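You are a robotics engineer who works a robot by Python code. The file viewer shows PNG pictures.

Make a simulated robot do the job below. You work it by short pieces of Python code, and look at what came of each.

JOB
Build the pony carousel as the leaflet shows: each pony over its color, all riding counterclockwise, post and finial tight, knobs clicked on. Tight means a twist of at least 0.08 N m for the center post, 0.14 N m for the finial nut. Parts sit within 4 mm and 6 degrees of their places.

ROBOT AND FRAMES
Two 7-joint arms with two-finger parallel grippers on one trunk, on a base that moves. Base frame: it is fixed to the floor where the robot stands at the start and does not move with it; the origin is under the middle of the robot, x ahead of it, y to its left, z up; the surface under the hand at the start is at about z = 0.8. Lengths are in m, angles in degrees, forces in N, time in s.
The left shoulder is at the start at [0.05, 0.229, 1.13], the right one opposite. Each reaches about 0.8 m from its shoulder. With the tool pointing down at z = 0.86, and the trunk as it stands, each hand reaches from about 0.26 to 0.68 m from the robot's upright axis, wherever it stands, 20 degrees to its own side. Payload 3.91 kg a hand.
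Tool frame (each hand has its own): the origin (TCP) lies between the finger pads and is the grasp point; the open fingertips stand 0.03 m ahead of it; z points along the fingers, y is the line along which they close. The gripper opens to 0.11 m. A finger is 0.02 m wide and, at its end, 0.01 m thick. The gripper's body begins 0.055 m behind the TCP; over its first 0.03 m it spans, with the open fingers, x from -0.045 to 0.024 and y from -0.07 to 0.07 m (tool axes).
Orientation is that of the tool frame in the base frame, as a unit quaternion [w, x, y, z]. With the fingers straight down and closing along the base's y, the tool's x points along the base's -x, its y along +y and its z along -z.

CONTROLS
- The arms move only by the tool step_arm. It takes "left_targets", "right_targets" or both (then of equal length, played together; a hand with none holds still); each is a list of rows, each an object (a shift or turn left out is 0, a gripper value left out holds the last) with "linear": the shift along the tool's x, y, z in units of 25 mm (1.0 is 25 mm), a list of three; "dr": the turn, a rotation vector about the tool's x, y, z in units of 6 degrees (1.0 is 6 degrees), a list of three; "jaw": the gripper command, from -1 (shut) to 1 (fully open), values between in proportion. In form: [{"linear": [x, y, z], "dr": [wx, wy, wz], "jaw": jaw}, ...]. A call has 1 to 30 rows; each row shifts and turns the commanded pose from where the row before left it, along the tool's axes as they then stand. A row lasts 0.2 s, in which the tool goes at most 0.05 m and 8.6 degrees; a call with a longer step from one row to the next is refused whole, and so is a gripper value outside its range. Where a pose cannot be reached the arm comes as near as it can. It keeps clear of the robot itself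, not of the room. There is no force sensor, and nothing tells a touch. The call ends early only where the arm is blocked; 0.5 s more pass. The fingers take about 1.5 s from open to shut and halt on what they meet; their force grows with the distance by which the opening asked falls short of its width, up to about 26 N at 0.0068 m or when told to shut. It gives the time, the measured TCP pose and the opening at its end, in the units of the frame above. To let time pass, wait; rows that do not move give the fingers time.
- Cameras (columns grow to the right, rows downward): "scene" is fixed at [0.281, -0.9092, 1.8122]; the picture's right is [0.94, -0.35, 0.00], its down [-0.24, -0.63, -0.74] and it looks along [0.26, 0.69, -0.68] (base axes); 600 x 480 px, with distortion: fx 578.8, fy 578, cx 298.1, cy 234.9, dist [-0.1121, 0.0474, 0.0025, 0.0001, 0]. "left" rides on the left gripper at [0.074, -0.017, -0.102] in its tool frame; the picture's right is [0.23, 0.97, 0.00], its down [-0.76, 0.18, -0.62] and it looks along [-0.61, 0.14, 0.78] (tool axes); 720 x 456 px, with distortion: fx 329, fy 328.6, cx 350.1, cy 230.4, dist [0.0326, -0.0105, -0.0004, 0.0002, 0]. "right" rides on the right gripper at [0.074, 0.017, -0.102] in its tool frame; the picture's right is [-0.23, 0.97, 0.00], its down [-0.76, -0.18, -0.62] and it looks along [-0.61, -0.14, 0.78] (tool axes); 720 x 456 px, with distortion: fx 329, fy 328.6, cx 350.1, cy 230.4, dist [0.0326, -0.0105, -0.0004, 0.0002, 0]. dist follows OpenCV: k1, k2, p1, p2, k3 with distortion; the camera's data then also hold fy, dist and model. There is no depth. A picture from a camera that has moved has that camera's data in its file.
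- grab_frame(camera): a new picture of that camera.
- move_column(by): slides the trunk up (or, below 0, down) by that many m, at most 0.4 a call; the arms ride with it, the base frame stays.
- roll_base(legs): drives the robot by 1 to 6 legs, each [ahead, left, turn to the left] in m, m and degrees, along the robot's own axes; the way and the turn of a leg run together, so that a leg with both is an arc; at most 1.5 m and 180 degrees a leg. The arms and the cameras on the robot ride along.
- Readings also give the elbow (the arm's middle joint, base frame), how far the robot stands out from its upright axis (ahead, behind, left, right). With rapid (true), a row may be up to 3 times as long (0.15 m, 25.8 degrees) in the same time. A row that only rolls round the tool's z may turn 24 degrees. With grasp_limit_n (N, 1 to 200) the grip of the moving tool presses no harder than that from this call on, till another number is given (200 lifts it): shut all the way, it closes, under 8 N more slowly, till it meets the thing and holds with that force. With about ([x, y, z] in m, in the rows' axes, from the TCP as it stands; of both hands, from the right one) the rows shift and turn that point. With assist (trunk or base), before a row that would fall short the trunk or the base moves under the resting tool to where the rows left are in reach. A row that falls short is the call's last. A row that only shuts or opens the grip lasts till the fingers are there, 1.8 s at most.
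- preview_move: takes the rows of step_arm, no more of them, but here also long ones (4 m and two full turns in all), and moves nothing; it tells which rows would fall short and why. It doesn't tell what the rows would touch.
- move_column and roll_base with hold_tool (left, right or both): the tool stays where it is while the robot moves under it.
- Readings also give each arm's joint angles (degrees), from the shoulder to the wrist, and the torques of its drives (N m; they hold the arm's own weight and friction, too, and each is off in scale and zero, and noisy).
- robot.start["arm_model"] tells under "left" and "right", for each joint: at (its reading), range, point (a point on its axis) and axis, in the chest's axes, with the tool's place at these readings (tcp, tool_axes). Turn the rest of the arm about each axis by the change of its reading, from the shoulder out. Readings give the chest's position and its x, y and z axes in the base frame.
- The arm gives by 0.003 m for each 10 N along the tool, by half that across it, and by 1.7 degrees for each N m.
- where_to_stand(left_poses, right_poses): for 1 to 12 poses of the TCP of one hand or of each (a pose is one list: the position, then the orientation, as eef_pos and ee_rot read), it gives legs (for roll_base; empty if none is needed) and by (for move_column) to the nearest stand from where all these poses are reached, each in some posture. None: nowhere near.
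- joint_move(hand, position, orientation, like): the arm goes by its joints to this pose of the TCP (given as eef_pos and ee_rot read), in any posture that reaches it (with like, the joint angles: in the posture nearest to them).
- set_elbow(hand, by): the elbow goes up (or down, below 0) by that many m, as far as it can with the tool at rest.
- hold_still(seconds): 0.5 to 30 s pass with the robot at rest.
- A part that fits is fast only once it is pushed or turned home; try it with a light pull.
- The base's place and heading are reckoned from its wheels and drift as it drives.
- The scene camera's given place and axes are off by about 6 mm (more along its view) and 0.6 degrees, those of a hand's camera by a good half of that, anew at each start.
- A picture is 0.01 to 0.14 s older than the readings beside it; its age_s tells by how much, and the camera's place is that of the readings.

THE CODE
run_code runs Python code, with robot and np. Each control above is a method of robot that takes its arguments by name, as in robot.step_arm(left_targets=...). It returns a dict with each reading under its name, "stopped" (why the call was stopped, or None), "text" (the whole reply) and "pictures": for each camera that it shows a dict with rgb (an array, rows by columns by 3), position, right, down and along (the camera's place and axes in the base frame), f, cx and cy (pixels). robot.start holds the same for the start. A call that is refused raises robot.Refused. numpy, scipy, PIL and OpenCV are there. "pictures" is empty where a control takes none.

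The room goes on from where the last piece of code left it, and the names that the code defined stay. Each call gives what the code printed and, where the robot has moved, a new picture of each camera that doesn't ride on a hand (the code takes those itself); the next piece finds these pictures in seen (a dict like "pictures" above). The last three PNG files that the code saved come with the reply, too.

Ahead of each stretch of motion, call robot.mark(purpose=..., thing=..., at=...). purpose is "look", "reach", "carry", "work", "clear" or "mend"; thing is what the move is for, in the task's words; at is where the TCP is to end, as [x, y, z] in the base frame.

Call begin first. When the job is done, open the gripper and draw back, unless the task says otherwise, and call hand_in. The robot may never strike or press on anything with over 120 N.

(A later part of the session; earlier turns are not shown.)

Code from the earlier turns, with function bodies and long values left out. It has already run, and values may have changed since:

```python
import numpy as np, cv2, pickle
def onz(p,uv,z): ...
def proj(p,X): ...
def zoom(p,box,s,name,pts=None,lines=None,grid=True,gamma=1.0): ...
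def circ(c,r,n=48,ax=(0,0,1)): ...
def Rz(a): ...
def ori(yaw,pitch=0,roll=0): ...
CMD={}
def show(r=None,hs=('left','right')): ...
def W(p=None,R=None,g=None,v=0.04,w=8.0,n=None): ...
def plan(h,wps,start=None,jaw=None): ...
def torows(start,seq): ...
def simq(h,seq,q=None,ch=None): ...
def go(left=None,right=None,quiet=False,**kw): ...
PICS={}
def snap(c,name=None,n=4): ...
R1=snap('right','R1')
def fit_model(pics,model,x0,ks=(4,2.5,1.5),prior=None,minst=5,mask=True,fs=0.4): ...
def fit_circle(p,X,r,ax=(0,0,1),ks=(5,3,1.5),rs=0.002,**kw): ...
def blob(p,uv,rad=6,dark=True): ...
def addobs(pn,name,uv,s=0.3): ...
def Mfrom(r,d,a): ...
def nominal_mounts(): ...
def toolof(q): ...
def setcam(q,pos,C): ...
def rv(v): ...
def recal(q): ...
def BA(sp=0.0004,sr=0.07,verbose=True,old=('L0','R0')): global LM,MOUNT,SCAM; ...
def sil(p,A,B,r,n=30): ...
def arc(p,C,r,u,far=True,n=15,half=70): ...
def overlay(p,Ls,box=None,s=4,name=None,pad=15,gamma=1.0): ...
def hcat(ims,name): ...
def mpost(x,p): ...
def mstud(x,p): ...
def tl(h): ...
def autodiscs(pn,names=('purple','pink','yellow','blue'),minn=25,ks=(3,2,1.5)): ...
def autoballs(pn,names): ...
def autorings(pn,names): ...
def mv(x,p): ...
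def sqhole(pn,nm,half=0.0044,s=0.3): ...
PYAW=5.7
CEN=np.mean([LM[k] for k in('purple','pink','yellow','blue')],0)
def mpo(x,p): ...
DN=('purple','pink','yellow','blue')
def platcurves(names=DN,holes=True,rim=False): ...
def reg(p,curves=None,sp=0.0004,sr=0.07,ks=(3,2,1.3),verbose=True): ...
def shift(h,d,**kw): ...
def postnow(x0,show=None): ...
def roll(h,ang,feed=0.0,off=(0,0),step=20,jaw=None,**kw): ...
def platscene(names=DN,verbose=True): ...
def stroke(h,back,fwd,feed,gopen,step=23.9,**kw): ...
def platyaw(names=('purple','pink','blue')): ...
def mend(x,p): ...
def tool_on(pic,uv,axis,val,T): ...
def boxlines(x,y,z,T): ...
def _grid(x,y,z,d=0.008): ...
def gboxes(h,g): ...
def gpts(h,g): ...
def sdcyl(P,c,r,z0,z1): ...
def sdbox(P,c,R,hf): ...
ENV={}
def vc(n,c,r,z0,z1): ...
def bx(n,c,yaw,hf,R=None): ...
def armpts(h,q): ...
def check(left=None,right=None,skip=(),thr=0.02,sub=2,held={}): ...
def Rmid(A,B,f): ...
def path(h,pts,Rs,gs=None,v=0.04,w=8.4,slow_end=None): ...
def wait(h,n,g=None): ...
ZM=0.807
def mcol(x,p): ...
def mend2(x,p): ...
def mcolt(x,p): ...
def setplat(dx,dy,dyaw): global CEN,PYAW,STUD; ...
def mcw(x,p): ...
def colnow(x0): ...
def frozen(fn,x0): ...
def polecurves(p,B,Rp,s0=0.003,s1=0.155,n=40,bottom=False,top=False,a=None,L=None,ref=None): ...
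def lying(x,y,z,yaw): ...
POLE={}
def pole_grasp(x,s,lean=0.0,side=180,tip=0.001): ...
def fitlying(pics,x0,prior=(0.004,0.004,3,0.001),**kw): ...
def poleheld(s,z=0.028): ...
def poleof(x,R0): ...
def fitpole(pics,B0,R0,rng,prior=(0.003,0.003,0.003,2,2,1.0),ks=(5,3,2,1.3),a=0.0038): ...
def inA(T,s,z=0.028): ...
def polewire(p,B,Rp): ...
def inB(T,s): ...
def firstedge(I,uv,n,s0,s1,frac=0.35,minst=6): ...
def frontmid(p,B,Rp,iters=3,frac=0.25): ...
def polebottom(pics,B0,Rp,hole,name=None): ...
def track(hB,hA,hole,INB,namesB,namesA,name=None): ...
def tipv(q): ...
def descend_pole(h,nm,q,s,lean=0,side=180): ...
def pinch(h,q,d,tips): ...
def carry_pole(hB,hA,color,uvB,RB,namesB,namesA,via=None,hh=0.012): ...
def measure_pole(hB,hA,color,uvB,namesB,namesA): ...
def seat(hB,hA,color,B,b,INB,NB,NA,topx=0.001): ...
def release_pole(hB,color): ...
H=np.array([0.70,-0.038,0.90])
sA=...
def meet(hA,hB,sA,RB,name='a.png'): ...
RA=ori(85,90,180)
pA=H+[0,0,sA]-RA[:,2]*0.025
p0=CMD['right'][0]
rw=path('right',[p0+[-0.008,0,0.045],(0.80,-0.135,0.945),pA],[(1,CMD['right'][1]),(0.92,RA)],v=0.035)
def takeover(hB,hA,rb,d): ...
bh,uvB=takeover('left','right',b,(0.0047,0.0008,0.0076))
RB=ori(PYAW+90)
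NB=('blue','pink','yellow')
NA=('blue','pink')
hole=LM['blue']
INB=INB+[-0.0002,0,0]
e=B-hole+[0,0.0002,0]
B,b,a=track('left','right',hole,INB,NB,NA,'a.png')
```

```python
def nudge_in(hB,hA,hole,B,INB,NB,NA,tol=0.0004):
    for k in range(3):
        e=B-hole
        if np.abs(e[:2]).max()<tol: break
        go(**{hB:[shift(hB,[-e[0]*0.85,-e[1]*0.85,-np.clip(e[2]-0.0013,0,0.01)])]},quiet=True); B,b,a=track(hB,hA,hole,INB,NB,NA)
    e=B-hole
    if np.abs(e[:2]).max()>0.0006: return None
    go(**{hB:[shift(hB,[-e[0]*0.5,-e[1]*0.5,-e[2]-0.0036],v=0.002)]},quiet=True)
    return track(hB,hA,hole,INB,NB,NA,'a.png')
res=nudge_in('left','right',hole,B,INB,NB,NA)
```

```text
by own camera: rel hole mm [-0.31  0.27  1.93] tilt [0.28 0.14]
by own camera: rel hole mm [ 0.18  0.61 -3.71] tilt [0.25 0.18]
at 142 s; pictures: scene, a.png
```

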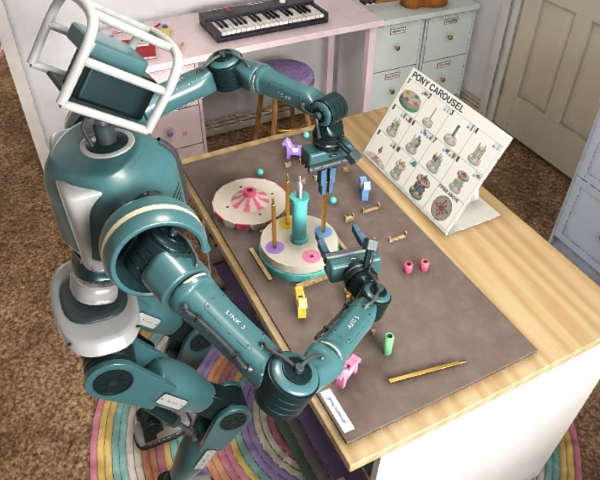

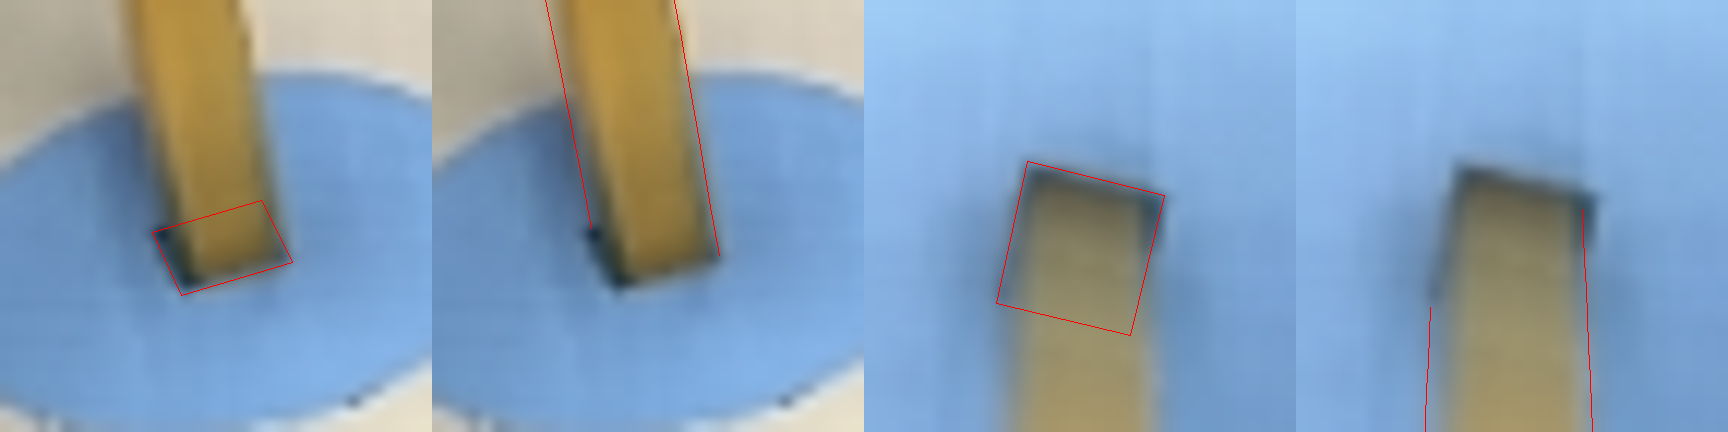

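```python
B,b,a=res; B,b,a=seat('left','right','blue',B,b,INB,NB,NA)
assert B[2]-LM['blue'][2]<-0.0235
release_pole('left','blue')
POLE['P3']=np.array([0.6905,-0.3502,0.8115,-4.3])
pg,Rg=pole_grasp(POLE['P3'],0.065,tip=0.0015)
rw=path('right',[(0.72,-0.17,0.965),(0.75,-0.31,0.945),pg+[0,0,0.05]],[(0.9,Rg)],[(0.2,0.028)])
H=np.array([0.655,-0.097,0.90]); RB=ori(90); pB=H+[0,0,0.155]; p0=CMD['left'][0]
lw=path('left',[p0+[0,0,0.07],(0.705,0.02,1.11),pB+[0,0,0.08]],[(1,CMD['left'][1]),(1.0,RB)],[(0.5,0.04)],v=0.025)
ok=check(lw,rw); print(ok)
for h,w in (('left',lw),('right',rw+[(pg,Rg,0)])): print(robot.preview_move(**{h+'_targets':torows(CMD[h],w)})['text'])
```

```text
t 143.2 stopped None chest [0.2384, 0.0646, 1.1299]
  left [0.7209 0.0804 0.9873] z [ 0.001 -0.011 -1.   ] gap 0.0074  err mm [0.2 2.6 1.5] deg [ 0.07 -0.12  0.01] 
     q [100.3, 8.0, -95.8, 77.2, -78.7, 87.4, -20.6] tq [16.0, 0.46, 5.56, -1.49, -0.28, 0.21, 0.06]
by own camera: rel hole mm [  0.31   0.33 -24.72] tilt [0.03 0.73]
gap 0.0303
left rows 16 ik err 0.0103 q end [122. -22. -95.  48. -57.  95. -23.] min margin [ 48.   1.  52.  45.  87.  13. 149.]
right rows 16 ik err 0.0001 q end [ 85.  67. -93.  80. -91.  83.  22.] min margin [81. 64. 54. 35. 73. 28. 71.]
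  close: {'l:chest/arm': (-0.0005, 11, 'arm6'), 'l:pole_blue': (0.0074, 0, 'f+'), 'l:post': (0.0098, 0, 'rail'), 'l:column': (0.0145, 0, 'f+')}
False
left hand would fall short: row 12 (row 12: joint 2 at its end (1 is at the shoulder); short by 0.019 m and 0.0 degrees; the last pose is in reach with the trunk moved by 0.1 m; with assist the robot looks for a place from which the rows are in reach)
every row is in reach
at 144 s; pictures: scene
```

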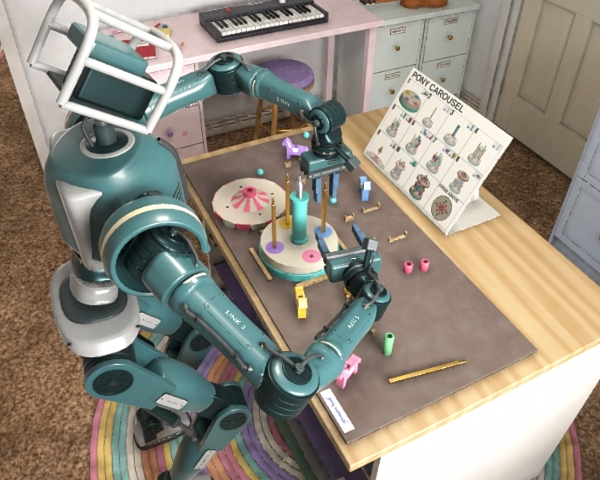

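```python
H=np.array([0.657,-0.056,0.895]); RB=ori(92); pB=H+[0,0,0.155]
lw=path('left',[p0+[0,0,0.07],(0.705,0.03,1.105),pB+[0,0,0.075]],[(1,CMD['left'][1]),(1.0,RB)],[(0.5,0.04)],v=0.025)
assert check(lw,rw); assert 'every row' in robot.preview_move(left_targets=torows(CMD['left'],lw))['text']
robot.mark(purpose='reach',thing='pole (near right)',at=pg.tolist())
go(left=lw,right=rw)
q=snap('right','R19'); x,info,Ls=fitlying([q],POLE['P3'],ks=(6,3,2,1.3)); print(x,info)
overlay(q,Ls,box=(0,0,720,330),s=2,name='a.png')
if info['inl']>0.8 and np.abs(x[:2]-POLE['P3'][:2]).max()<0.004:
    POLE['P3']=x; q,d,tips,Ls=descend_pole('right','P3',q,0.065)
    p,R=q['T']; B,Rp=lying(*POLE['P3']); sA=(p-B)@Rp[:,2]; print('sA',sA)
    if tips<0.005 and abs(d[1])<0.005: pinch('right',q,d,tips)
```

```text
left rows 16 ik err 0.0000 q end [115. -15. -86.  57. -68. 100. -17.] min margin [ 55.   8.  53.  55.  87.  15. 149.]
right rows 16 ik err 0.0001 q end [ 85.  67. -93.  80. -91.  83.  22.] min margin [81. 64. 54. 35. 73. 28. 71.]
  close: {'l:pole_blue': (0.0074, 0, 'f+'), 'l:post': (0.0101, 0, 'rail'), 'l:column': (0.0145, 0, 'f+'), 'l:chest/arm': (0.0221, 9, 'arm5')}
t 147.7 stopped None chest [0.237, 0.0655, 1.1312]
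  left [ 0.6541 -0.0564  1.1245] z [ 0.003  0.    -1.   ] gap 0.0402  err mm [-2.9 -0.4 -0.5] deg [ 0.   -0.16 -0.06] 
     q [115.1, -15.3, -87.0, 57.9, -67.4, 99.4, -16.8] tq [13.33, 3.5, 4.68, -2.3, -0.07, 0.04, -0.01]
  right [ 0.7554 -0.3511  0.8877] z [-0.004 -0.004 -1.   ] gap 0.028  err mm [ 0.1  4.  -0.8] deg [-0.22  0.24 -0.06] 
     q [82.5, 66.4, -89.4, 79.9, -91.8, 83.5, 22.4] tq [9.49, 2.3, 7.48, -0.14, -0.06, -0.09, 0.07]
[ 0.6892 -0.3477  0.8115 -3.9947] {'n': 82, 'mad': 0.12767977304344957, 'inl': 1.0, 'a': np.float64(0.0037)}
tips above mat mm 2.6 [ 0.6855 -0.3475  0.8115 -4.2091] {'n': 70, 'mad': 0.2624907310877047, 'inl': 0.8285714285714286, 'a': np.float64(0.0035)} pole in tool [-0.0039 -0.0023  0.0281] [ 1.      0.0026 -0.0026]
sA 0.06528415302961349
gap 0.0072
at 150 s; pictures: scene, a.png
```

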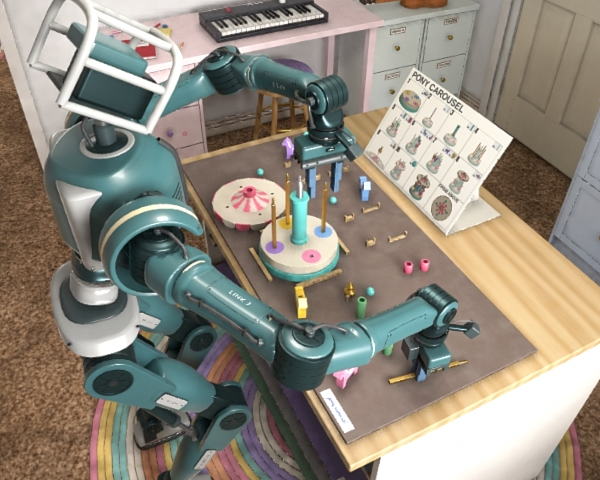

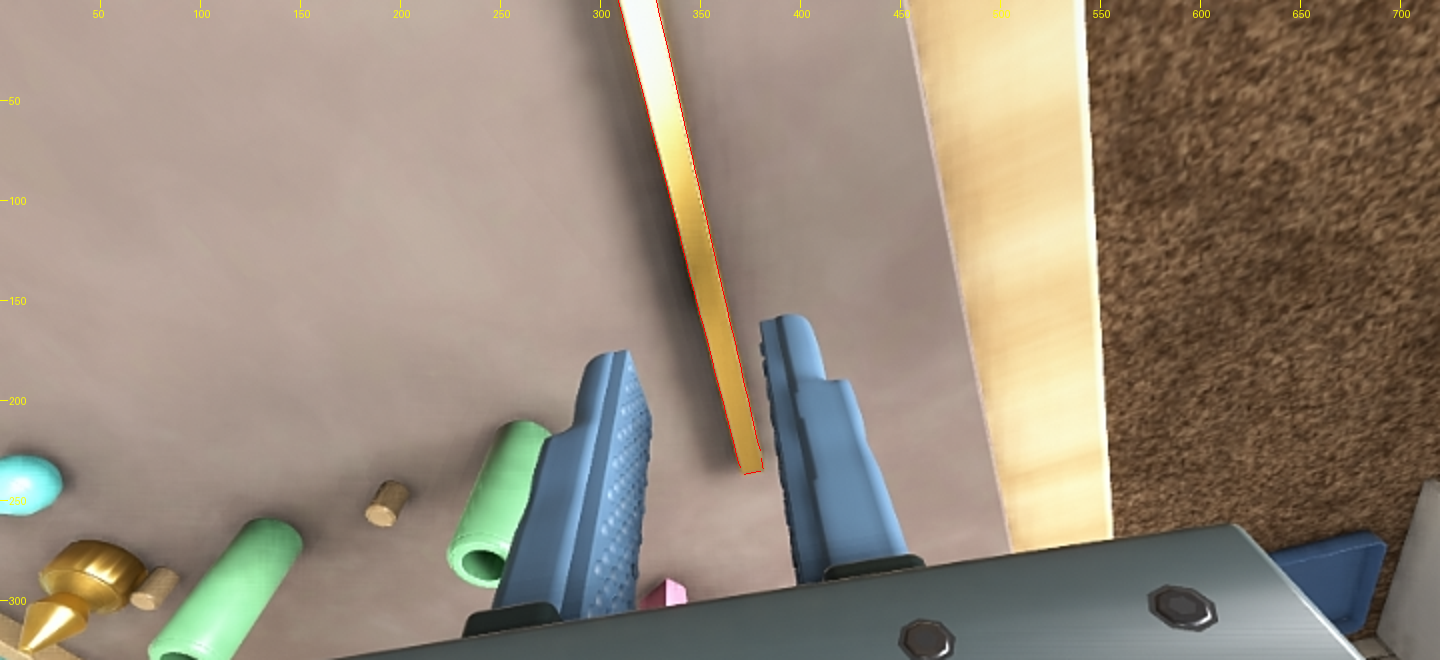

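```python
RA=ori(92,90,180); pA=H+[0,0,sA]-RA[:,2]*0.025; p0=CMD['right'][0]
rw=path('right',[p0+[0,0,0.05],(0.735,-0.27,0.965),(0.675,-0.14,0.965),pA],[(1,CMD['right'][1]),(0.92,RA)],v=0.035)
tl('left'); assert check(right=rw,held={'right':poleheld(sA)},lim=0.004)
assert 'every row' in robot.preview_move(right_targets=torows(CMD['right'],rw))['text']
robot.mark(purpose='carry',thing='pole for the pink spot',at=pA.tolist())
go(right=rw)
b,d=meet('right','left',sA,RB)
```

```text
right rows 17 ik err 0.0000 q end [  59.   70.  -83.  103.   -2.   55. -114.] min margin [84. 62. 54. 40. 73. 34. 58.]
  close: {'r:mat': (0.0185, 0, 'f+t')}
t 154.1 stopped None chest [0.2376, 0.066, 1.1286]
  right [ 0.6518 -0.0819  0.96  ] z [-0.039  0.999 -0.001] gap 0.0071  err mm [-6.1 -0.9 -0.3] deg [-0.05 -0.29  0.24] 
     q [58.6, 70.4, -83.4, 103.4, -1.7, 55.1, -114.6] tq [7.82, 4.73, 7.16, 1.02, 0.7, 0.49, 0.07]
[ 0.6519 -0.0566  0.8956] in B [-0.0039  0.0009  0.0101] [-0.0017  0.0017 -1.    ]
at 155 s; pictures: scene, a.png
```

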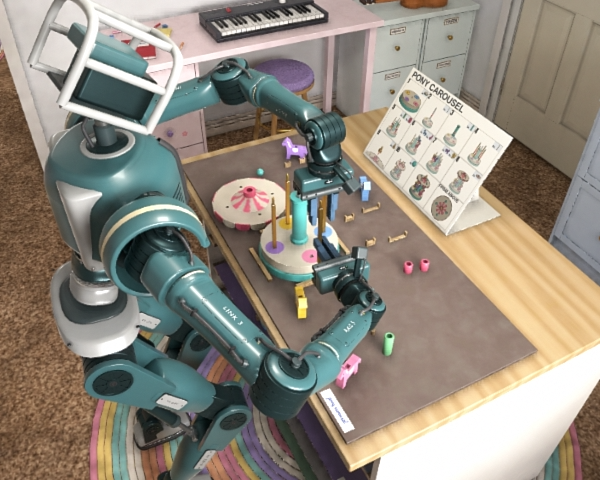

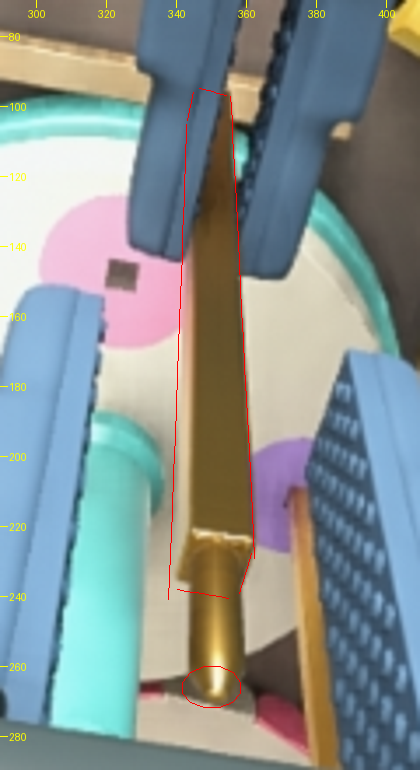

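```python
bh,uvB=takeover('left','right',b,(-0.003,0.0012,0.0101))
pr,Rr=tl('right'); RB=ori(PYAW+90); NB=('pink','blue','purple'); NA=('pink','blue','purple'); hole=LM['pink']; tl('left'); tgt=hole+[0,0,0.013+0.156]
robot.mark(purpose='carry',thing='pole for the pink spot',at=tgt.tolist())
lw=path('left',[(CMD['left'][0]+tgt)/2+[0,0,0.006],tgt],[(1.0,RB)],v=0.02); rw=[W(pr-Rr[:,2]*0.045,v=0.02)]
assert check(lw,rw,held={'left':np.c_[np.zeros((20,2)),np.linspace(0,0.156,20)]},skip=('platform',))
go(left=lw,right=rw,quiet=True)
B,INB=measure_pole('left','right','pink',uvB,NB,NA)
```

```text
gap 0.0074
[349.7776  89.6149] {'w': 8.15, 'sd': 0.16, 'sb': 0.12}
left rows 4 ik err 0.0000 q end [106.  -1. -94.  80. -73.  89.  -9.] min margin [ 62.  13.  53.  64.  91.  23. 161.]
right rows 4 ik err 0.0000 q end [  58.   74.  -83.  100.   -1.   63. -115.] min margin [111.  73.  64.  42. 163.  52.  57.]
  close: {'l:chest/arm': (0.0378, 0, 'arm5')}
reg left [-0.51 -0.47  0.01] [-0.05  0.04  0.09] 147 0.12 1.0
reg right [-0.99 -0.57 -0.49] [-0.08  0.05  0.11] 139 0.09 0.99
guess [-0.8  1.9 12. ] rel hole mm [-0.93  2.12 11.16] res [ 0.04 -0.    0.03  0.01] {'w': 7.96, 'sd': 0.33, 'sb': 0.11} in hand [ 0.0001 -0.0008  0.1569] yaw 5.51
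at 159 s; pictures: scene, b.png, a.png
```

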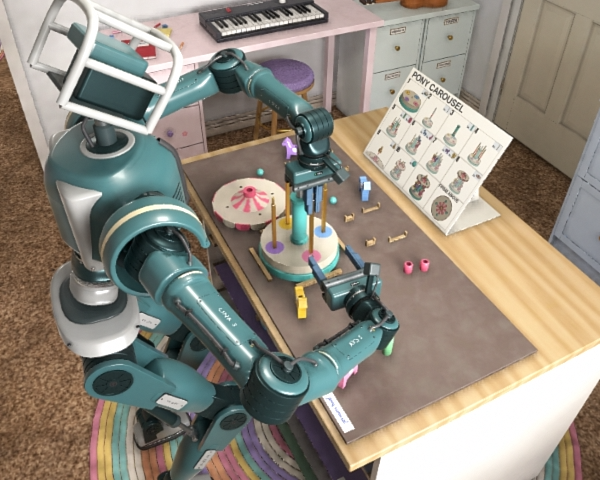

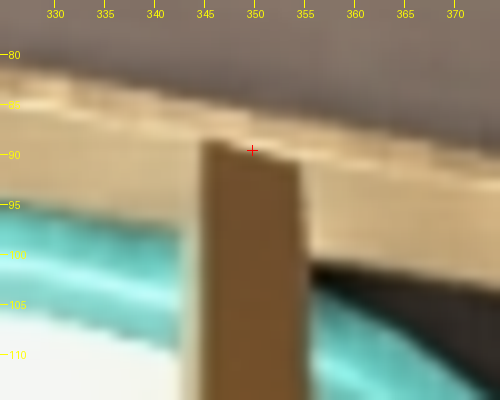

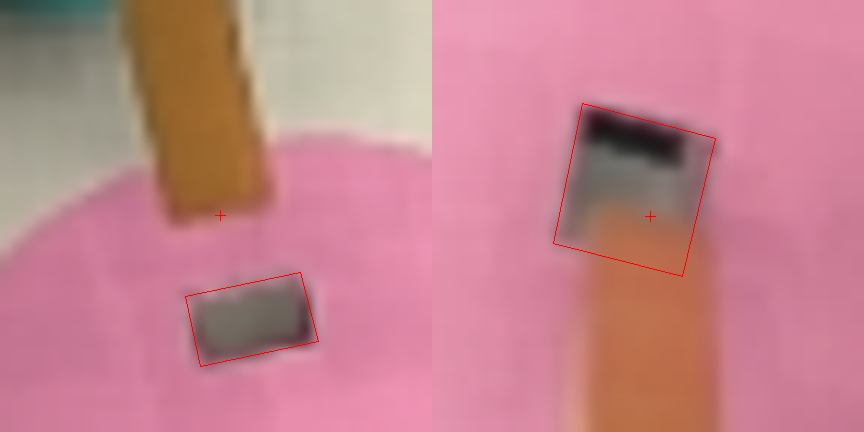

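```python
e=B-hole
go(left=[shift('left',[-e[0],-e[1],-e[2]+0.0024],v=0.005)],quiet=True)
B,b,a=track('left','right',hole,INB,NB,NA)
res=nudge_in('left','right',hole,B,INB,NB,NA)
if res and res[0][2]-hole[2]<-0.0025:
    B,b,a=res; B,b,a=seat('left','right','pink',B,b,INB,NB,NA,topx=0.0)
    hcat([zoom(bh,(320,195,380,290),4,None),zoom(b,(320,195,380,290),4,None)],'b.png')
```

```text
by own camera: rel hole mm [-0.08  0.31  1.94] tilt [ 0.14 -0.1 ]
by own camera: rel hole mm [ 0.6  -0.07 -3.05] tilt [ 0.18 -0.05]
t 162.1 stopped None chest [0.2374, 0.066, 1.1287]
  left [0.6606 0.0074 0.9859] z [-0.001  0.001 -1.   ] gap 0.0073  err mm [1.  0.9 1.7] deg [ 0.09  0.17 -0.08] 
     q [102.8, -1.0, -96.6, 81.3, -76.1, 85.3, -7.8] tq [12.62, 0.88, 4.48, -1.29, -0.22, -0.09, 0.06]
by own camera: rel hole mm [  0.33   0.53 -24.53] tilt [ 0.1  -0.03]
at 162 s; pictures: scene, a.png, b.png
```

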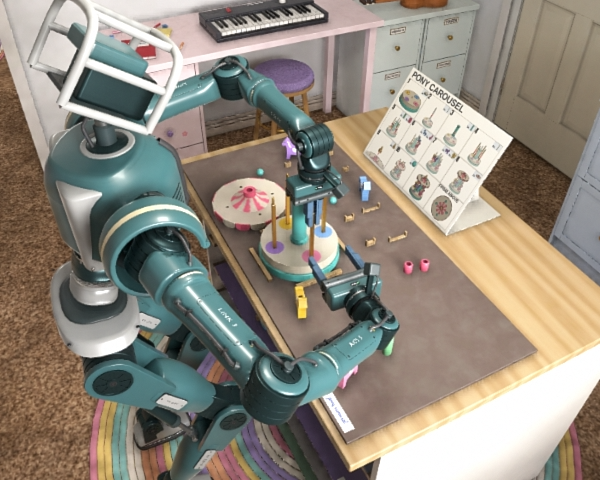

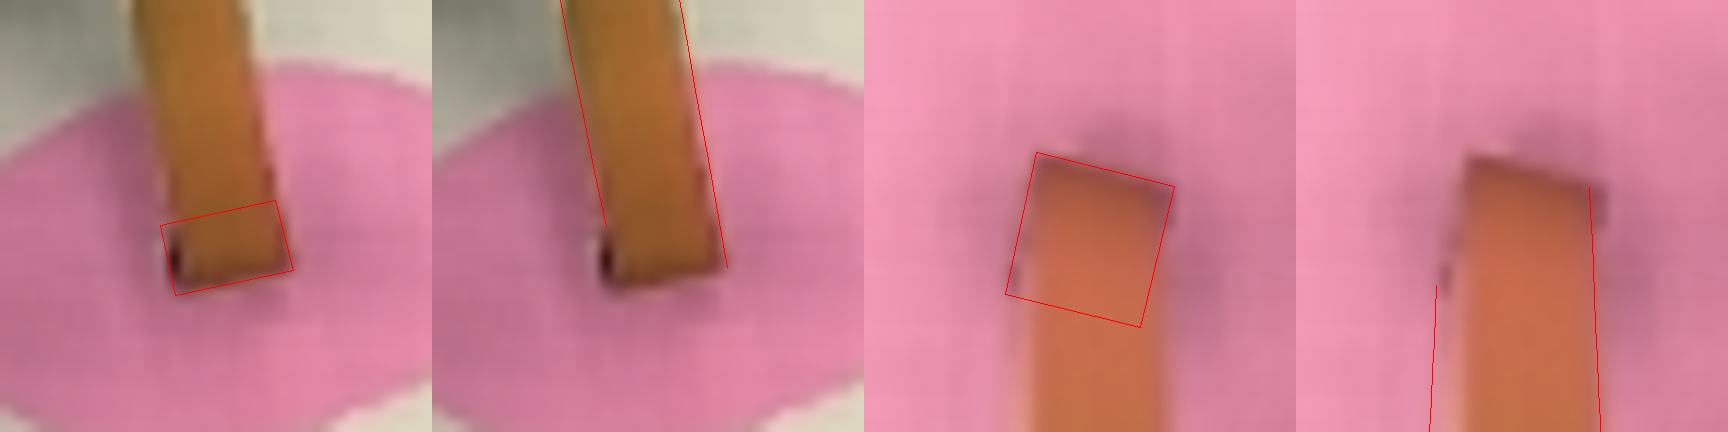

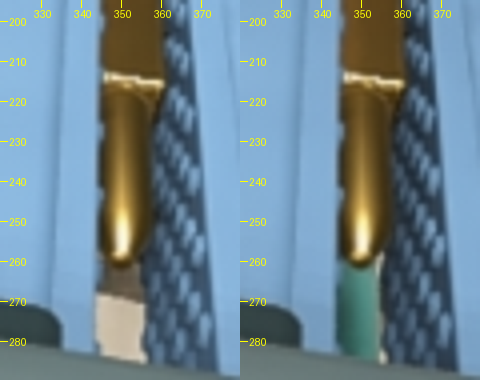

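```python
release_pole('left','pink')
TS=27
def sp_pose(c,zg,az): R=ori(az,TS,180); return np.array([c[0],c[1],zg])-R[:,2]*0.018,R
pg,Rg=sp_pose(LM['g1'],ZM+0.038,40)
rw=path('right',[(0.66,-0.17,0.945),pg-Rg[:,2]*0.055],[(1.0,Rg)],[(0.2,0.04)],v=0.025)
p0=CMD['left'][0]; Rlo=ori(-84,85,180); plo=np.array([0.635,0.315,0.995])
lw=path('left',[p0+[0,0,0.075],(0.665,0.06,1.11),(0.66,0.2,1.09),plo],[(1,CMD['left'][1]),(2,CMD['left'][1]),(1.0,Rlo)],[(0.5,0.075)])
ok=check(lw,rw); print(ok)
for h,w in (('left',lw),('right',rw+[(pg,Rg,0)])): print(robot.preview_move(**{h+'_targets':torows(CMD[h],w)})['text'])
for nm,az in (('blue',118),('purple',15),('yellow',-15),('pink',45)):
    for zg in (1.06,0.89):
        p,R=sp_pose(LM[nm],zg,az); print(nm,zg,simq('right',plan('right',[W(p,R)]))[0][-1].round(),simq('right',plan('right',[W(p,R)]))[1][-1].round(4))
```

```text
gap 0.0302
left rows 14 ik err 0.0001 q end [ 50.  73. -63. 101. -13.  62. -98.] min margin [57. 21. 53. 35. 91. 18. 74.]
right rows 14 ik err 0.0001 q end [  74.   79.  -83.  123. -101.   58.    9.] min margin [96. 58. 62. 21. 63. 57. 63.]
  close: {'l:pole_pink': (0.0092, 0, 'f-')}
True
every row is in reach
every row is in reach
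blue 1.06 [107.  25. -94.  78. -52.  82. -60.] 0.0
blue 0.89 [  93.   25. -105.   82.  -60.   64.  -66.] 0.0
purple 1.06 [ 131.   24. -100.  128.  -84.   74.   94.] 0.0
purple 0.89 [ 118.   10. -125.  132.   63.  -60.  -61.] 0.0
yellow 1.06 [ 152.   -9. -126.   99.  127.  -59.  -80.] 0.0001
yellow 0.89 [  97.    1. -106.  103.   70.  -88.  -56.] 0.0
pink 1.06 [114.  46. -93. 123. -85.  72.  38.] 0.0
pink 0.89 [  99.   45. -111.  127. -115.   55.   50.] 0.0001
at 163 s; pictures: scene
```

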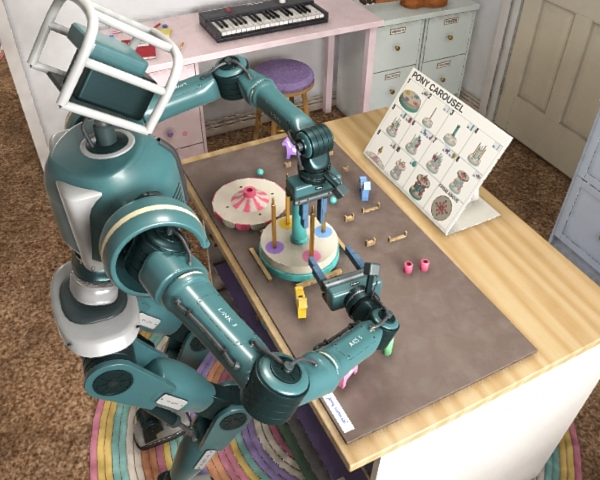

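```python
pg,Rg=sp_pose(LM['g1'],ZM+0.038,90)
rw=path('right',[(0.68,-0.17,0.935),pg-Rg[:,2]*0.055],[(1.0,Rg)],[(0.2,0.04)],v=0.025)
assert check(lw,rw)
robot.mark(purpose='reach',thing='green spacer',at=pg.tolist())
go(left=lw,right=rw)
q=snap('right','R20'); la=snap('left','L20')
def spcurves(p,T,u,Ln,ro=0.0095,ri=0.0061,body=True):
    """tube with top centre T, axis u (up), length Ln"""
    out=[circ(T,ri,48,u)]
    if body: out+=sil(p,T-u*(Ln-0.002),T-u*0.002,ro,20)+[arc(p,T-u*(Ln-0.0007),ro,u,False,20),arc(p,T-u*0.0007,ro,u,True,20)]
    return out
f=lambda x,p:spcurves(p,np.array(x[:3]),np.array([0,0,1.]),x[2]-ZM,x[3],x[4])
x,info=fit_model([q,PICS['R3'],R1],f,[*LM['g1'],0.0095,0.0061],ks=(4,2.5,1.5)); print(x,info)
x,info=fit_model([q],f,x,ks=(3,2,1.5),prior=[1,1,0.0003,1,1]); print(x,info)
overlay(q,f(x,q),box=(280,60,440,240),s=4,name='a.png'); zoom(la,(220,0,520,300),3,'b.png')
```

```text
left rows 14 ik err 0.0001 q end [ 50.  73. -63. 101. -13.  62. -98.] min margin [57. 21. 53. 35. 91. 18. 74.]
right rows 14 ik err 0.0000 q end [ 84.  70. -91.  99. -69.  70. -63.] min margin [86. 70. 56. 45. 95. 45. 64.]
  close: {'l:pole_pink': (0.0092, 0, 'f-')}
t 166.5 stopped None chest [0.2378, 0.0652, 1.1312]
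  left [0.6381 0.3151 0.9928] z [ 0.103 -0.991 -0.089] gap 0.0752  err mm [ 3.1  0.1 -2.2] deg [ 0.11  0.03 -0.09] 
     q [48.0, 72.1, -61.2, 99.7, -14.9, 62.3, -97.9] tq [9.05, 5.35, 6.22, 1.74, 1.02, 0.14, 0.02]
  right [ 0.7082 -0.202   0.9119] z [-0.003  0.46  -0.888] gap 0.0404  err mm [-0.8  0.4  1.9] deg [ 0.39  0.29 -0.18] 
     q [82.9, 70.3, -90.5, 98.9, -69.2, 69.4, -62.4] tq [8.21, 1.1, 7.49, -0.54, 0.44, -0.19, 0.11]
[ 0.7089 -0.1692  0.8643  0.0101  0.0061] {'n': 387, 'mad': 0.22511931049270165, 'inl': 0.8268733850129198}
[ 0.7088 -0.1691  0.8643  0.0103  0.0062] {'n': 129, 'mad': 0.22416684672210138, 'inl': 0.8449612403100775}
at 166 s; pictures: scene, a.png, b.png
```

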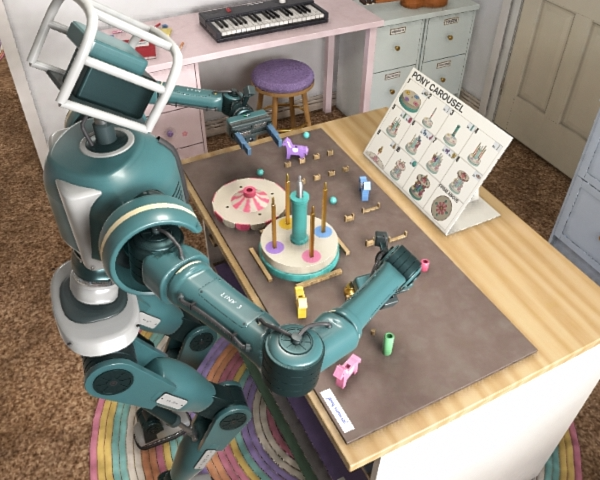

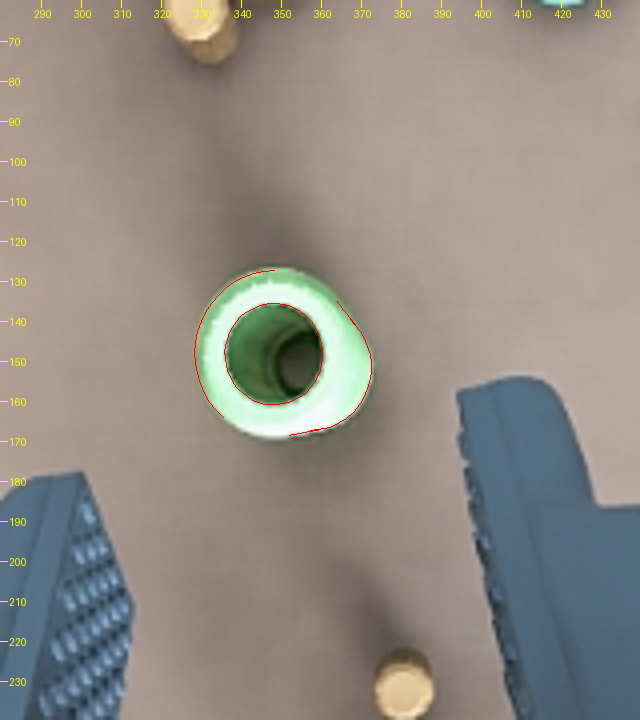

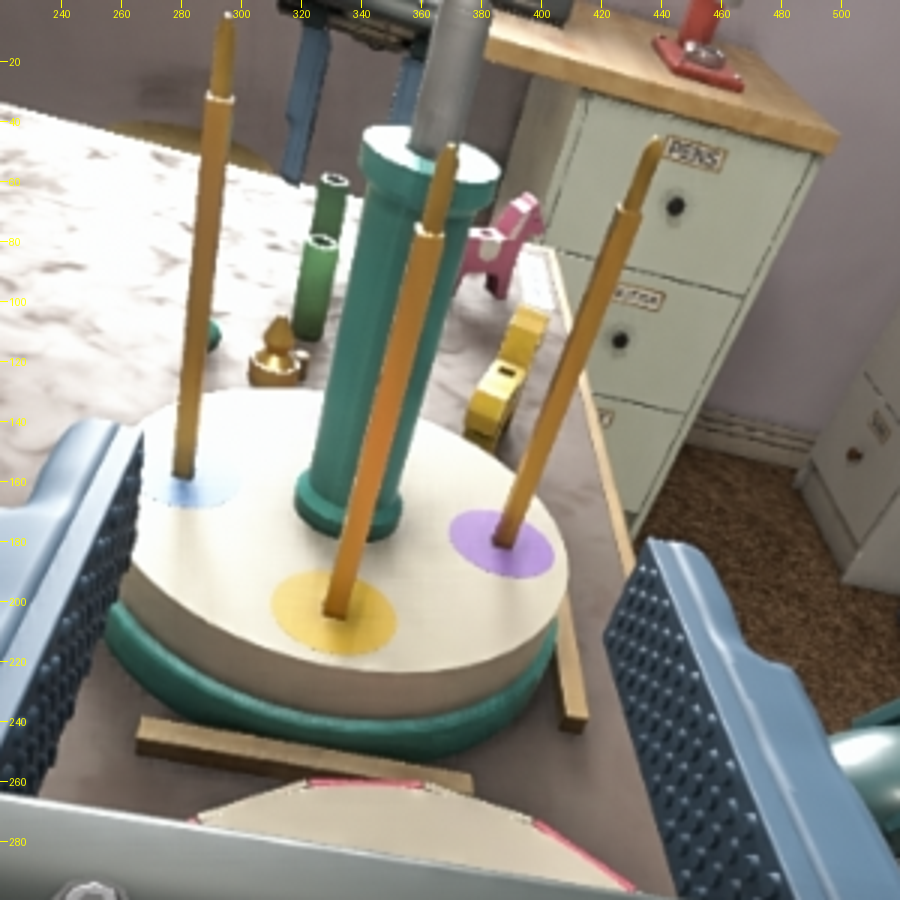

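```python
def fitsp(q,T0,Ln,prior=(0.003,0.003,0.0005),ks=(5,3,1.5),u=np.array([0,0,1.])):
    f=lambda x,p:spcurves(p,np.array(x[:3]),u,Ln,0.0101,0.0061)
    x,info=fit_model([q],f,T0,ks=ks,prior=list(prior)); return x,info,f(x,q)
def grab_spacer(q,T,zg,az,Ln):
    CMD['right']=q['T']; pg,Rg=sp_pose(T,zg,az)
    go(right=[W(pg-Rg[:,2]*0.02,Rg,g=0.036,v=0.02),W(pg,Rg,v=0.01)],quiet=True)
    q=snap('right'); x,info,Ls=fitsp(q,T,Ln,prior=(0.003,0.003,0.002)); p,R=q['T']; d=R.T@(np.array([x[0],x[1],x[2]-Ln+zg-ZM])-p); print('top',x,info,'grip point in tool',d)
    assert abs(d[1])<0.005 and abs(d[0])<0.005 and info['inl']>0.6
    CMD['right']=q['T']; go(right=[W(p+R@np.array([d[0]*0.6,d[1]*0.8,0]),R,g=0.026)],quiet=True); r=go(right=[W(g=0.0)],quiet=True); print('gap',r['right_finger_gap'])
    q=snap('right'); x,info,Ls=fitsp(q,x,Ln,prior=(0.003,0.003,0.002)); p,R=q['T']; print('held top in tool',R.T@(x-p),info); CMD['right']=q['T']
    return q,R.T@(x-p),Ls
LG=0.057; LPK=0.0265
q,TOPH,Ls=grab_spacer(q,x[:3],ZM+0.038,90,LG)
overlay(q,Ls,box=(280,110,440,270),s=4,name='a.png')
```

```text
top [ 0.7089 -0.1681  0.8683] {'n': 126, 'mad': 0.3772169463641635, 'inl': 0.8492063492063492} grip point in tool [0.0034 0.0012 0.0157]
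gap 0.0179
held top in tool [ 0.0115  0.0006 -0.0041] {'n': 66, 'mad': 0.28124078052948154, 'inl': 0.803030303030303}
at 169 s; pictures: scene, a.png
```

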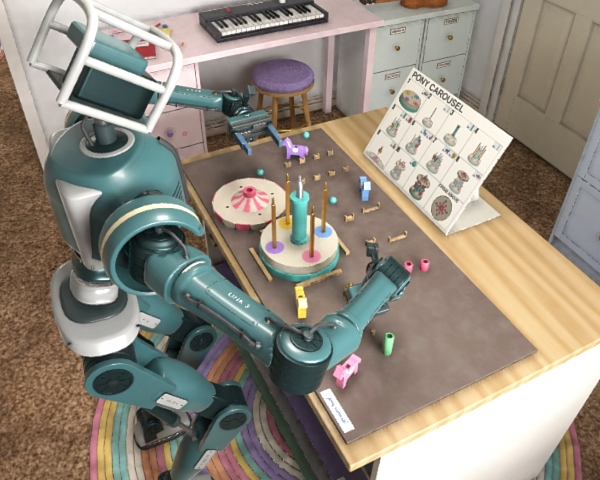

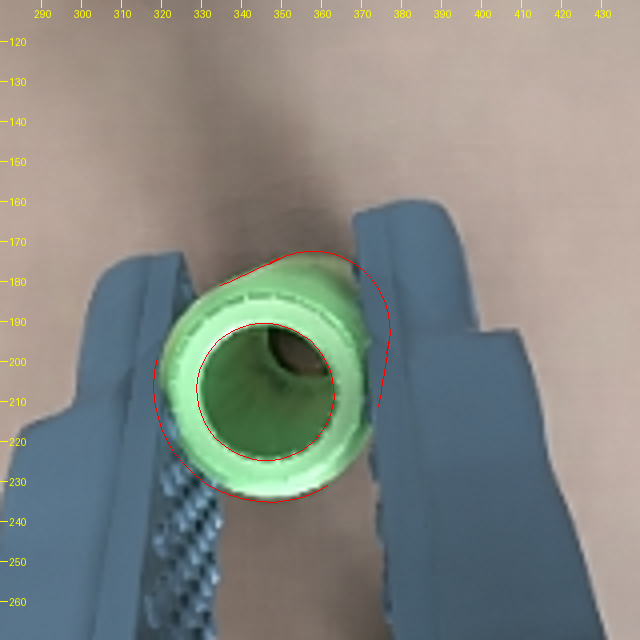

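```python
def bore(q,ztop,Ln,T0):
    """top and bottom centres of the held tube's bore, the top at height ztop"""
    uv,T,ri,info=fit_circle(q,onz(q,proj(q,T0),ztop),0.0062,ks=(3,2,1.3),mask=False)
    B0=T-[0,0,Ln-0.0007]; C=circ(B0,ri,72); ins=np.linalg.norm(onz(q,proj(q,C),ztop)[:,:2]-T[:2],axis=1)<ri-0.0012
    k=np.roll(np.arange(72),-int(np.argmin(ins[:72]))); k=k[ins[:72][k]]
    f=lambda x,p:[(circ(B0+[x[0],x[1],0],ri,72))[k]]
    x,info2=fit_model([q],f,[0,0],ks=(3,2,1.3),prior=[0.001,0.001],mask=False,minst=2); Bm=B0+[x[0],x[1],-0.0007]
    print('ri',round(ri,4),info['mad'].__round__(2),'bottom offset mm',(x*1e3).round(2),info2)
    return T,Bm,ri,[circ(T,ri)]+f(x,q)
p,R=q['T']; T,Bm,ri,Ls=bore(q,0.8643,LG,p+R@TOPH); TOPH=R.T@(T-p); BOTH=R.T@(Bm-p); print(TOPH,BOTH)
overlay(q,Ls,box=(310,165,390,245),s=7,name='a.png')
```

```text
ri 0.0064 0.2 bottom offset mm [0.07 0.31] {'n': 19, 'mad': 0.19938157274012872, 'inl': 1.0}
[ 0.008  -0.0001  0.001 ] [-0.0173 -0.0001  0.0521]
at 169 s; pictures: a.png
```

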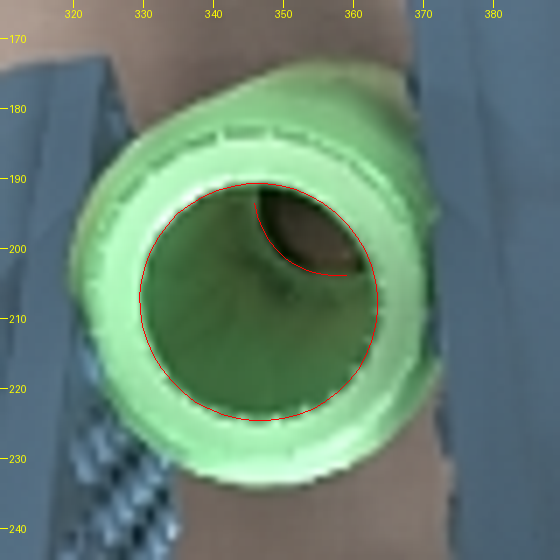

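```python
def spheld(TOPH,BOTH): 
    u=TOPH-BOTH; return np.concatenate([circ(BOTH+u*t,0.01,10,u) for t in (0,0.5,1)])
def sp_at(Bw,az): R=ori(az,TS,180); return np.array(Bw)-R@BOTH,R
def carry_spacer(color,az,via):
    hole=LM[color]; d=Rz(az)[:,0]; pt,Rt=sp_at([*(hole-d*0.022)[:2],1.022],az)
    rw=path('right',via+[pt],[(1,CMD['right'][1]),(0.9,Rt)],v=0.035)
    assert check(right=rw,held={'right':spheld(TOPH,BOTH)},skip=('g1','g2','p1','p2','mat'),lim=0.005)
    assert 'every row' in robot.preview_move(right_targets=torows(CMD['right'],rw))['text']
    robot.mark(purpose='carry',thing='spacer for the %s pole'%color,at=sp_at(hole,az)[0].tolist())
    go(right=rw); return snap('right')
del ENV['g1']; p0=CMD['right'][0]
q=carry_spacer('blue',118,[p0+[0,0,0.06],np.array([0.73,-0.11,1.02]),np.array([0.74,-0.01,1.075])])
PICS['R21']=q; reg(q,platcurves(DN,holes=False),sp=0.0007,sr=0.1)
overlay(q,platcurves(DN,holes=False)+sum([polewire(q,LM[k]-[0,0,0.0245],Rz(PYAW)) for k in DN],[]),box=(180,0,520,300),s=3.5,name='a.png')
```

```text
right rows 11 ik err 0.0000 q end [ 99.  26. -83.  77. -61.  89. -59.] min margin [ 71.  49.  56.  43.  92.  24. 110.]
  close: {'r:pole_blue': (0.0124, 10, 'held')}
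t 171.6 stopped None chest [0.2377, 0.0652, 1.1314]
  right [0.7321 0.0504 1.0735] z [-0.212  0.406 -0.889] gap 0.0176  err mm [-2.5 -1.2 -2.8] deg [ 0.34 -0.07 -0.  ] 
     q [98.8, 26.7, -83.2, 77.8, -60.8, 88.3, -59.3] tq [12.51, -0.59, 7.5, -1.65, 0.38, -0.19, -0.04]
reg right [ 0.13 -0.51  0.11] [-0.07 -0.02  0.01] 164 0.21 0.77
at 172 s; pictures: scene, a.png
```

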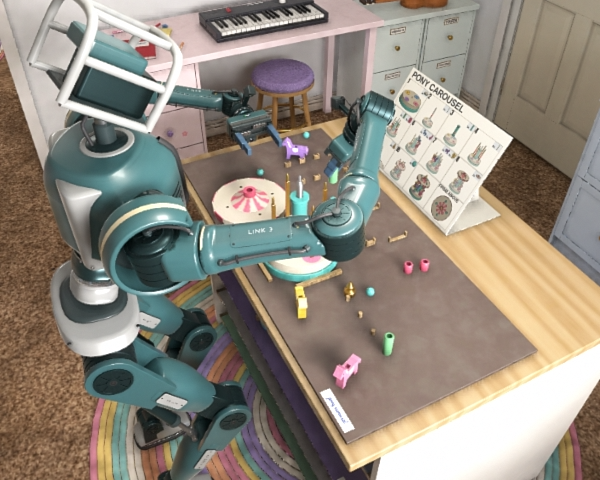

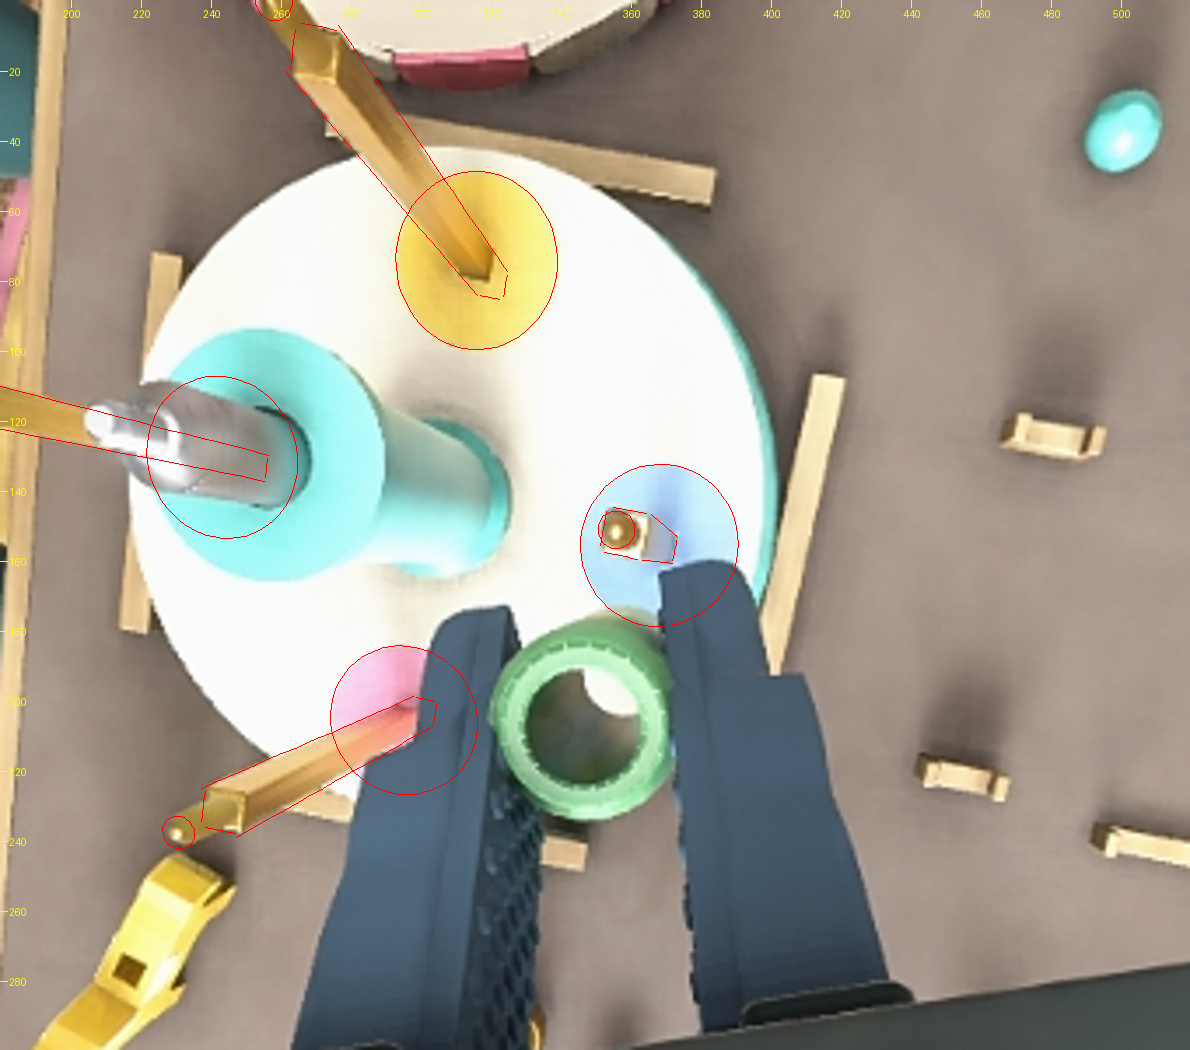

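```python
uv,COLTOP,rr,info=fit_circle(q,CEN+[0,0,0.136],0.022,ks=(3,2,1.3),rs=0.0003); print('column top',(COLTOP-CEN)*1e3,rr,info)
uv,C,rr,info=fit_circle(q,LM['blue']+[0,0,0.152],0.0028,ks=(2,1.3),rs=0.0003,mask=False); print('blue tip',(C-LM['blue'])*1e3,rr,info)
def scenecurves(q,skip=()):
    out=[circ(LM[k],0.0229,60) for k in DN]+[circ(COLTOP,0.022,80)]
    for k in DN:
        if k not in skip and np.linalg.norm((LM[k]-q['position'])[:2])>0.04: out+=polecurves(q,LM[k]-[0,0,0.0245],Rz(PYAW),0.10,0.155,20,a=0.0037)
    return out
def tracksp(color,name=None,skip=()):
    q=snap('right'); reg(q,scenecurves(q,skip+(color,)),sp=0.0007,sr=0.1,verbose=False); p,R=q['T']; hole=LM[color]
    Bm=p+R@BOTH; T=p+R@TOPH; T2=fit_circle(q,T,0.0064,ks=(3,1.5),mask=False)[1]
    print('bottom rel hole mm',((Bm-hole)*1e3).round(2),'top',((T-hole)*1e3).round(2),'slip',((T2-T)*1e3).round(1)[:2]); CMD['right']=(CMD['right'][0],CMD['right'][1])
    if name: overlay(q,[circ(T,0.0064),circ(hole+[0,0,0.152],0.003)]+scenecurves(q,skip+(color,)),box=(220,70,420,260),s=4,name=name)
    return Bm-hole,T-hole,q
p,R=q['T']; CMD['right']=q['T']; Bm=p+R@BOTH; e=Bm-LM['blue']; print(e)
Rt=ori(118,TS,180); pt,_=sp_at(LM['blue']+[0,0,0.166],118)
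go(right=[W(pt,Rt,v=0.012),W(pt-[0,0,0.026],v=0.013)],quiet=True)
eb,et,q=tracksp('blue','a.png')
```

```text
column top [  0.4504   0.4808 136.    ] 0.02161434868965234 {'n': 58, 'mad': 0.1249156946955424, 'inl': 0.8275862068965517}
blue tip [  0.4719   0.1659 152.    ] 0.0031584149380370686 {'n': 61, 'mad': 0.2462922158875532, 'inl': 0.8524590163934426}
[ 0.0083 -0.0205  0.1658]
bottom rel hole mm [  1.43  -0.5  141.37] top [  1.75  -1.1  198.37] slip [-0.2 -0.1]
at 173 s; pictures: scene, a.png
```

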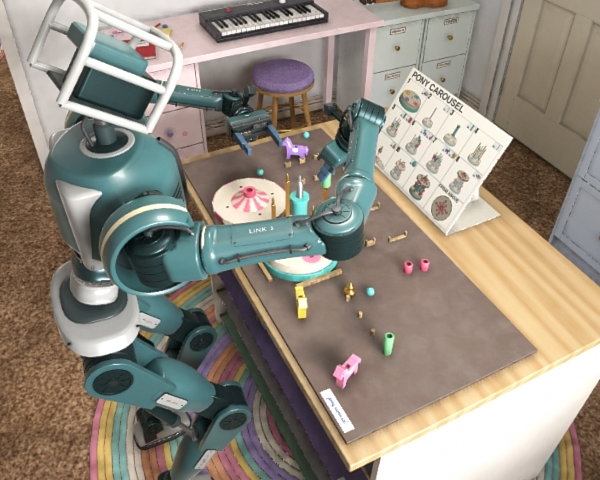

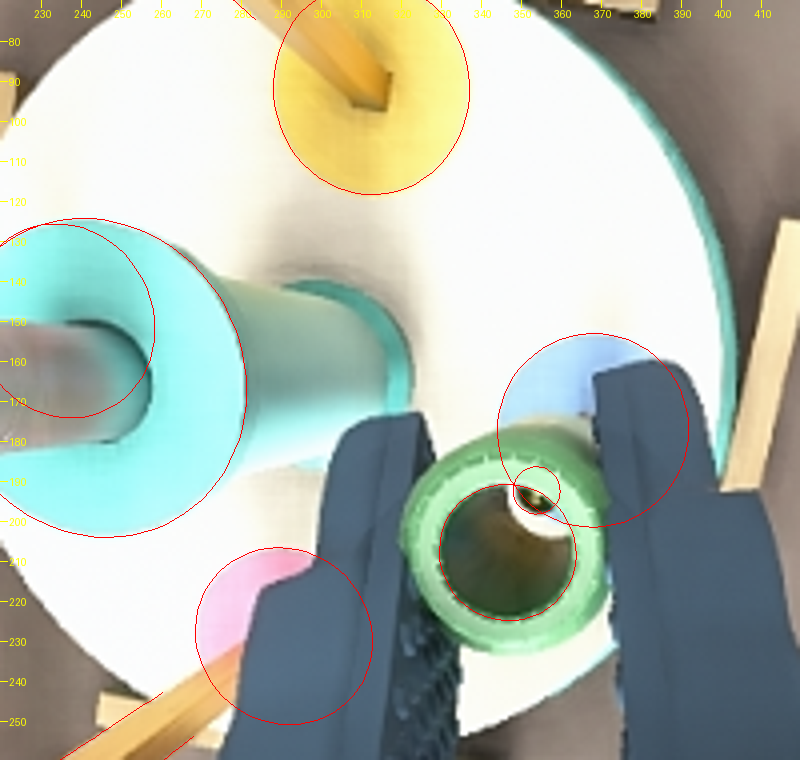

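```python
def thread_shoulder(color,eb,off,trk,h='right',tol=0.0004,zs=0.1335):
    for k in range(3):
        e=eb[:2]-off
        if np.abs(e).max()<tol and eb[2]<zs+0.005: break
        go(**{h:[shift(h,[-e[0]*0.85,-e[1]*0.85,-np.clip(eb[2]-zs-0.0025,0,0.01)],v=0.004)]},quiet=True); eb,et,q=trk(color)
    e=eb[:2]-off
    go(**{h:[shift(h,[-e[0]*0.5,-e[1]*0.5,-(eb[2]-zs)-0.005],v=0.003)]},quiet=True); return trk(color)
eb,et,q=thread_shoulder('blue',eb,np.array([0.00035,0.0001]),tracksp); show(hs=['right'])
```

```text
bottom rel hole mm [  0.52   0.67 136.49] top [  0.92   0.12 193.48] slip [-0.2 -0.1]
bottom rel hole mm [  0.65   0.74 135.08] top [  1.05   0.12 192.08] slip [-0.2 -0.1]
bottom rel hole mm [  0.28  -0.3  135.05] top [  0.65  -0.94 192.05] slip [-0.2 -0.1]
bottom rel hole mm [ -1.25   0.64 128.45] top [ -0.87   0.05 185.45] slip [-0.2 -0.1]
t 175.4 stopped None chest [0.2375, 0.0654, 1.1304]
  right [0.7228 0.0717 1.0353] z [-0.214  0.403 -0.89 ] gap 0.0176  err mm [-0.2  1.  -0.6] deg [0.14 0.02 0.1 ] 
     q [96.6, 25.5, -86.4, 80.8, -62.2, 82.7, -57.9] tq [12.69, 0.71, 7.91, -1.03, 0.42, -0.35, 0.03]
at 175 s; pictures: scene
```

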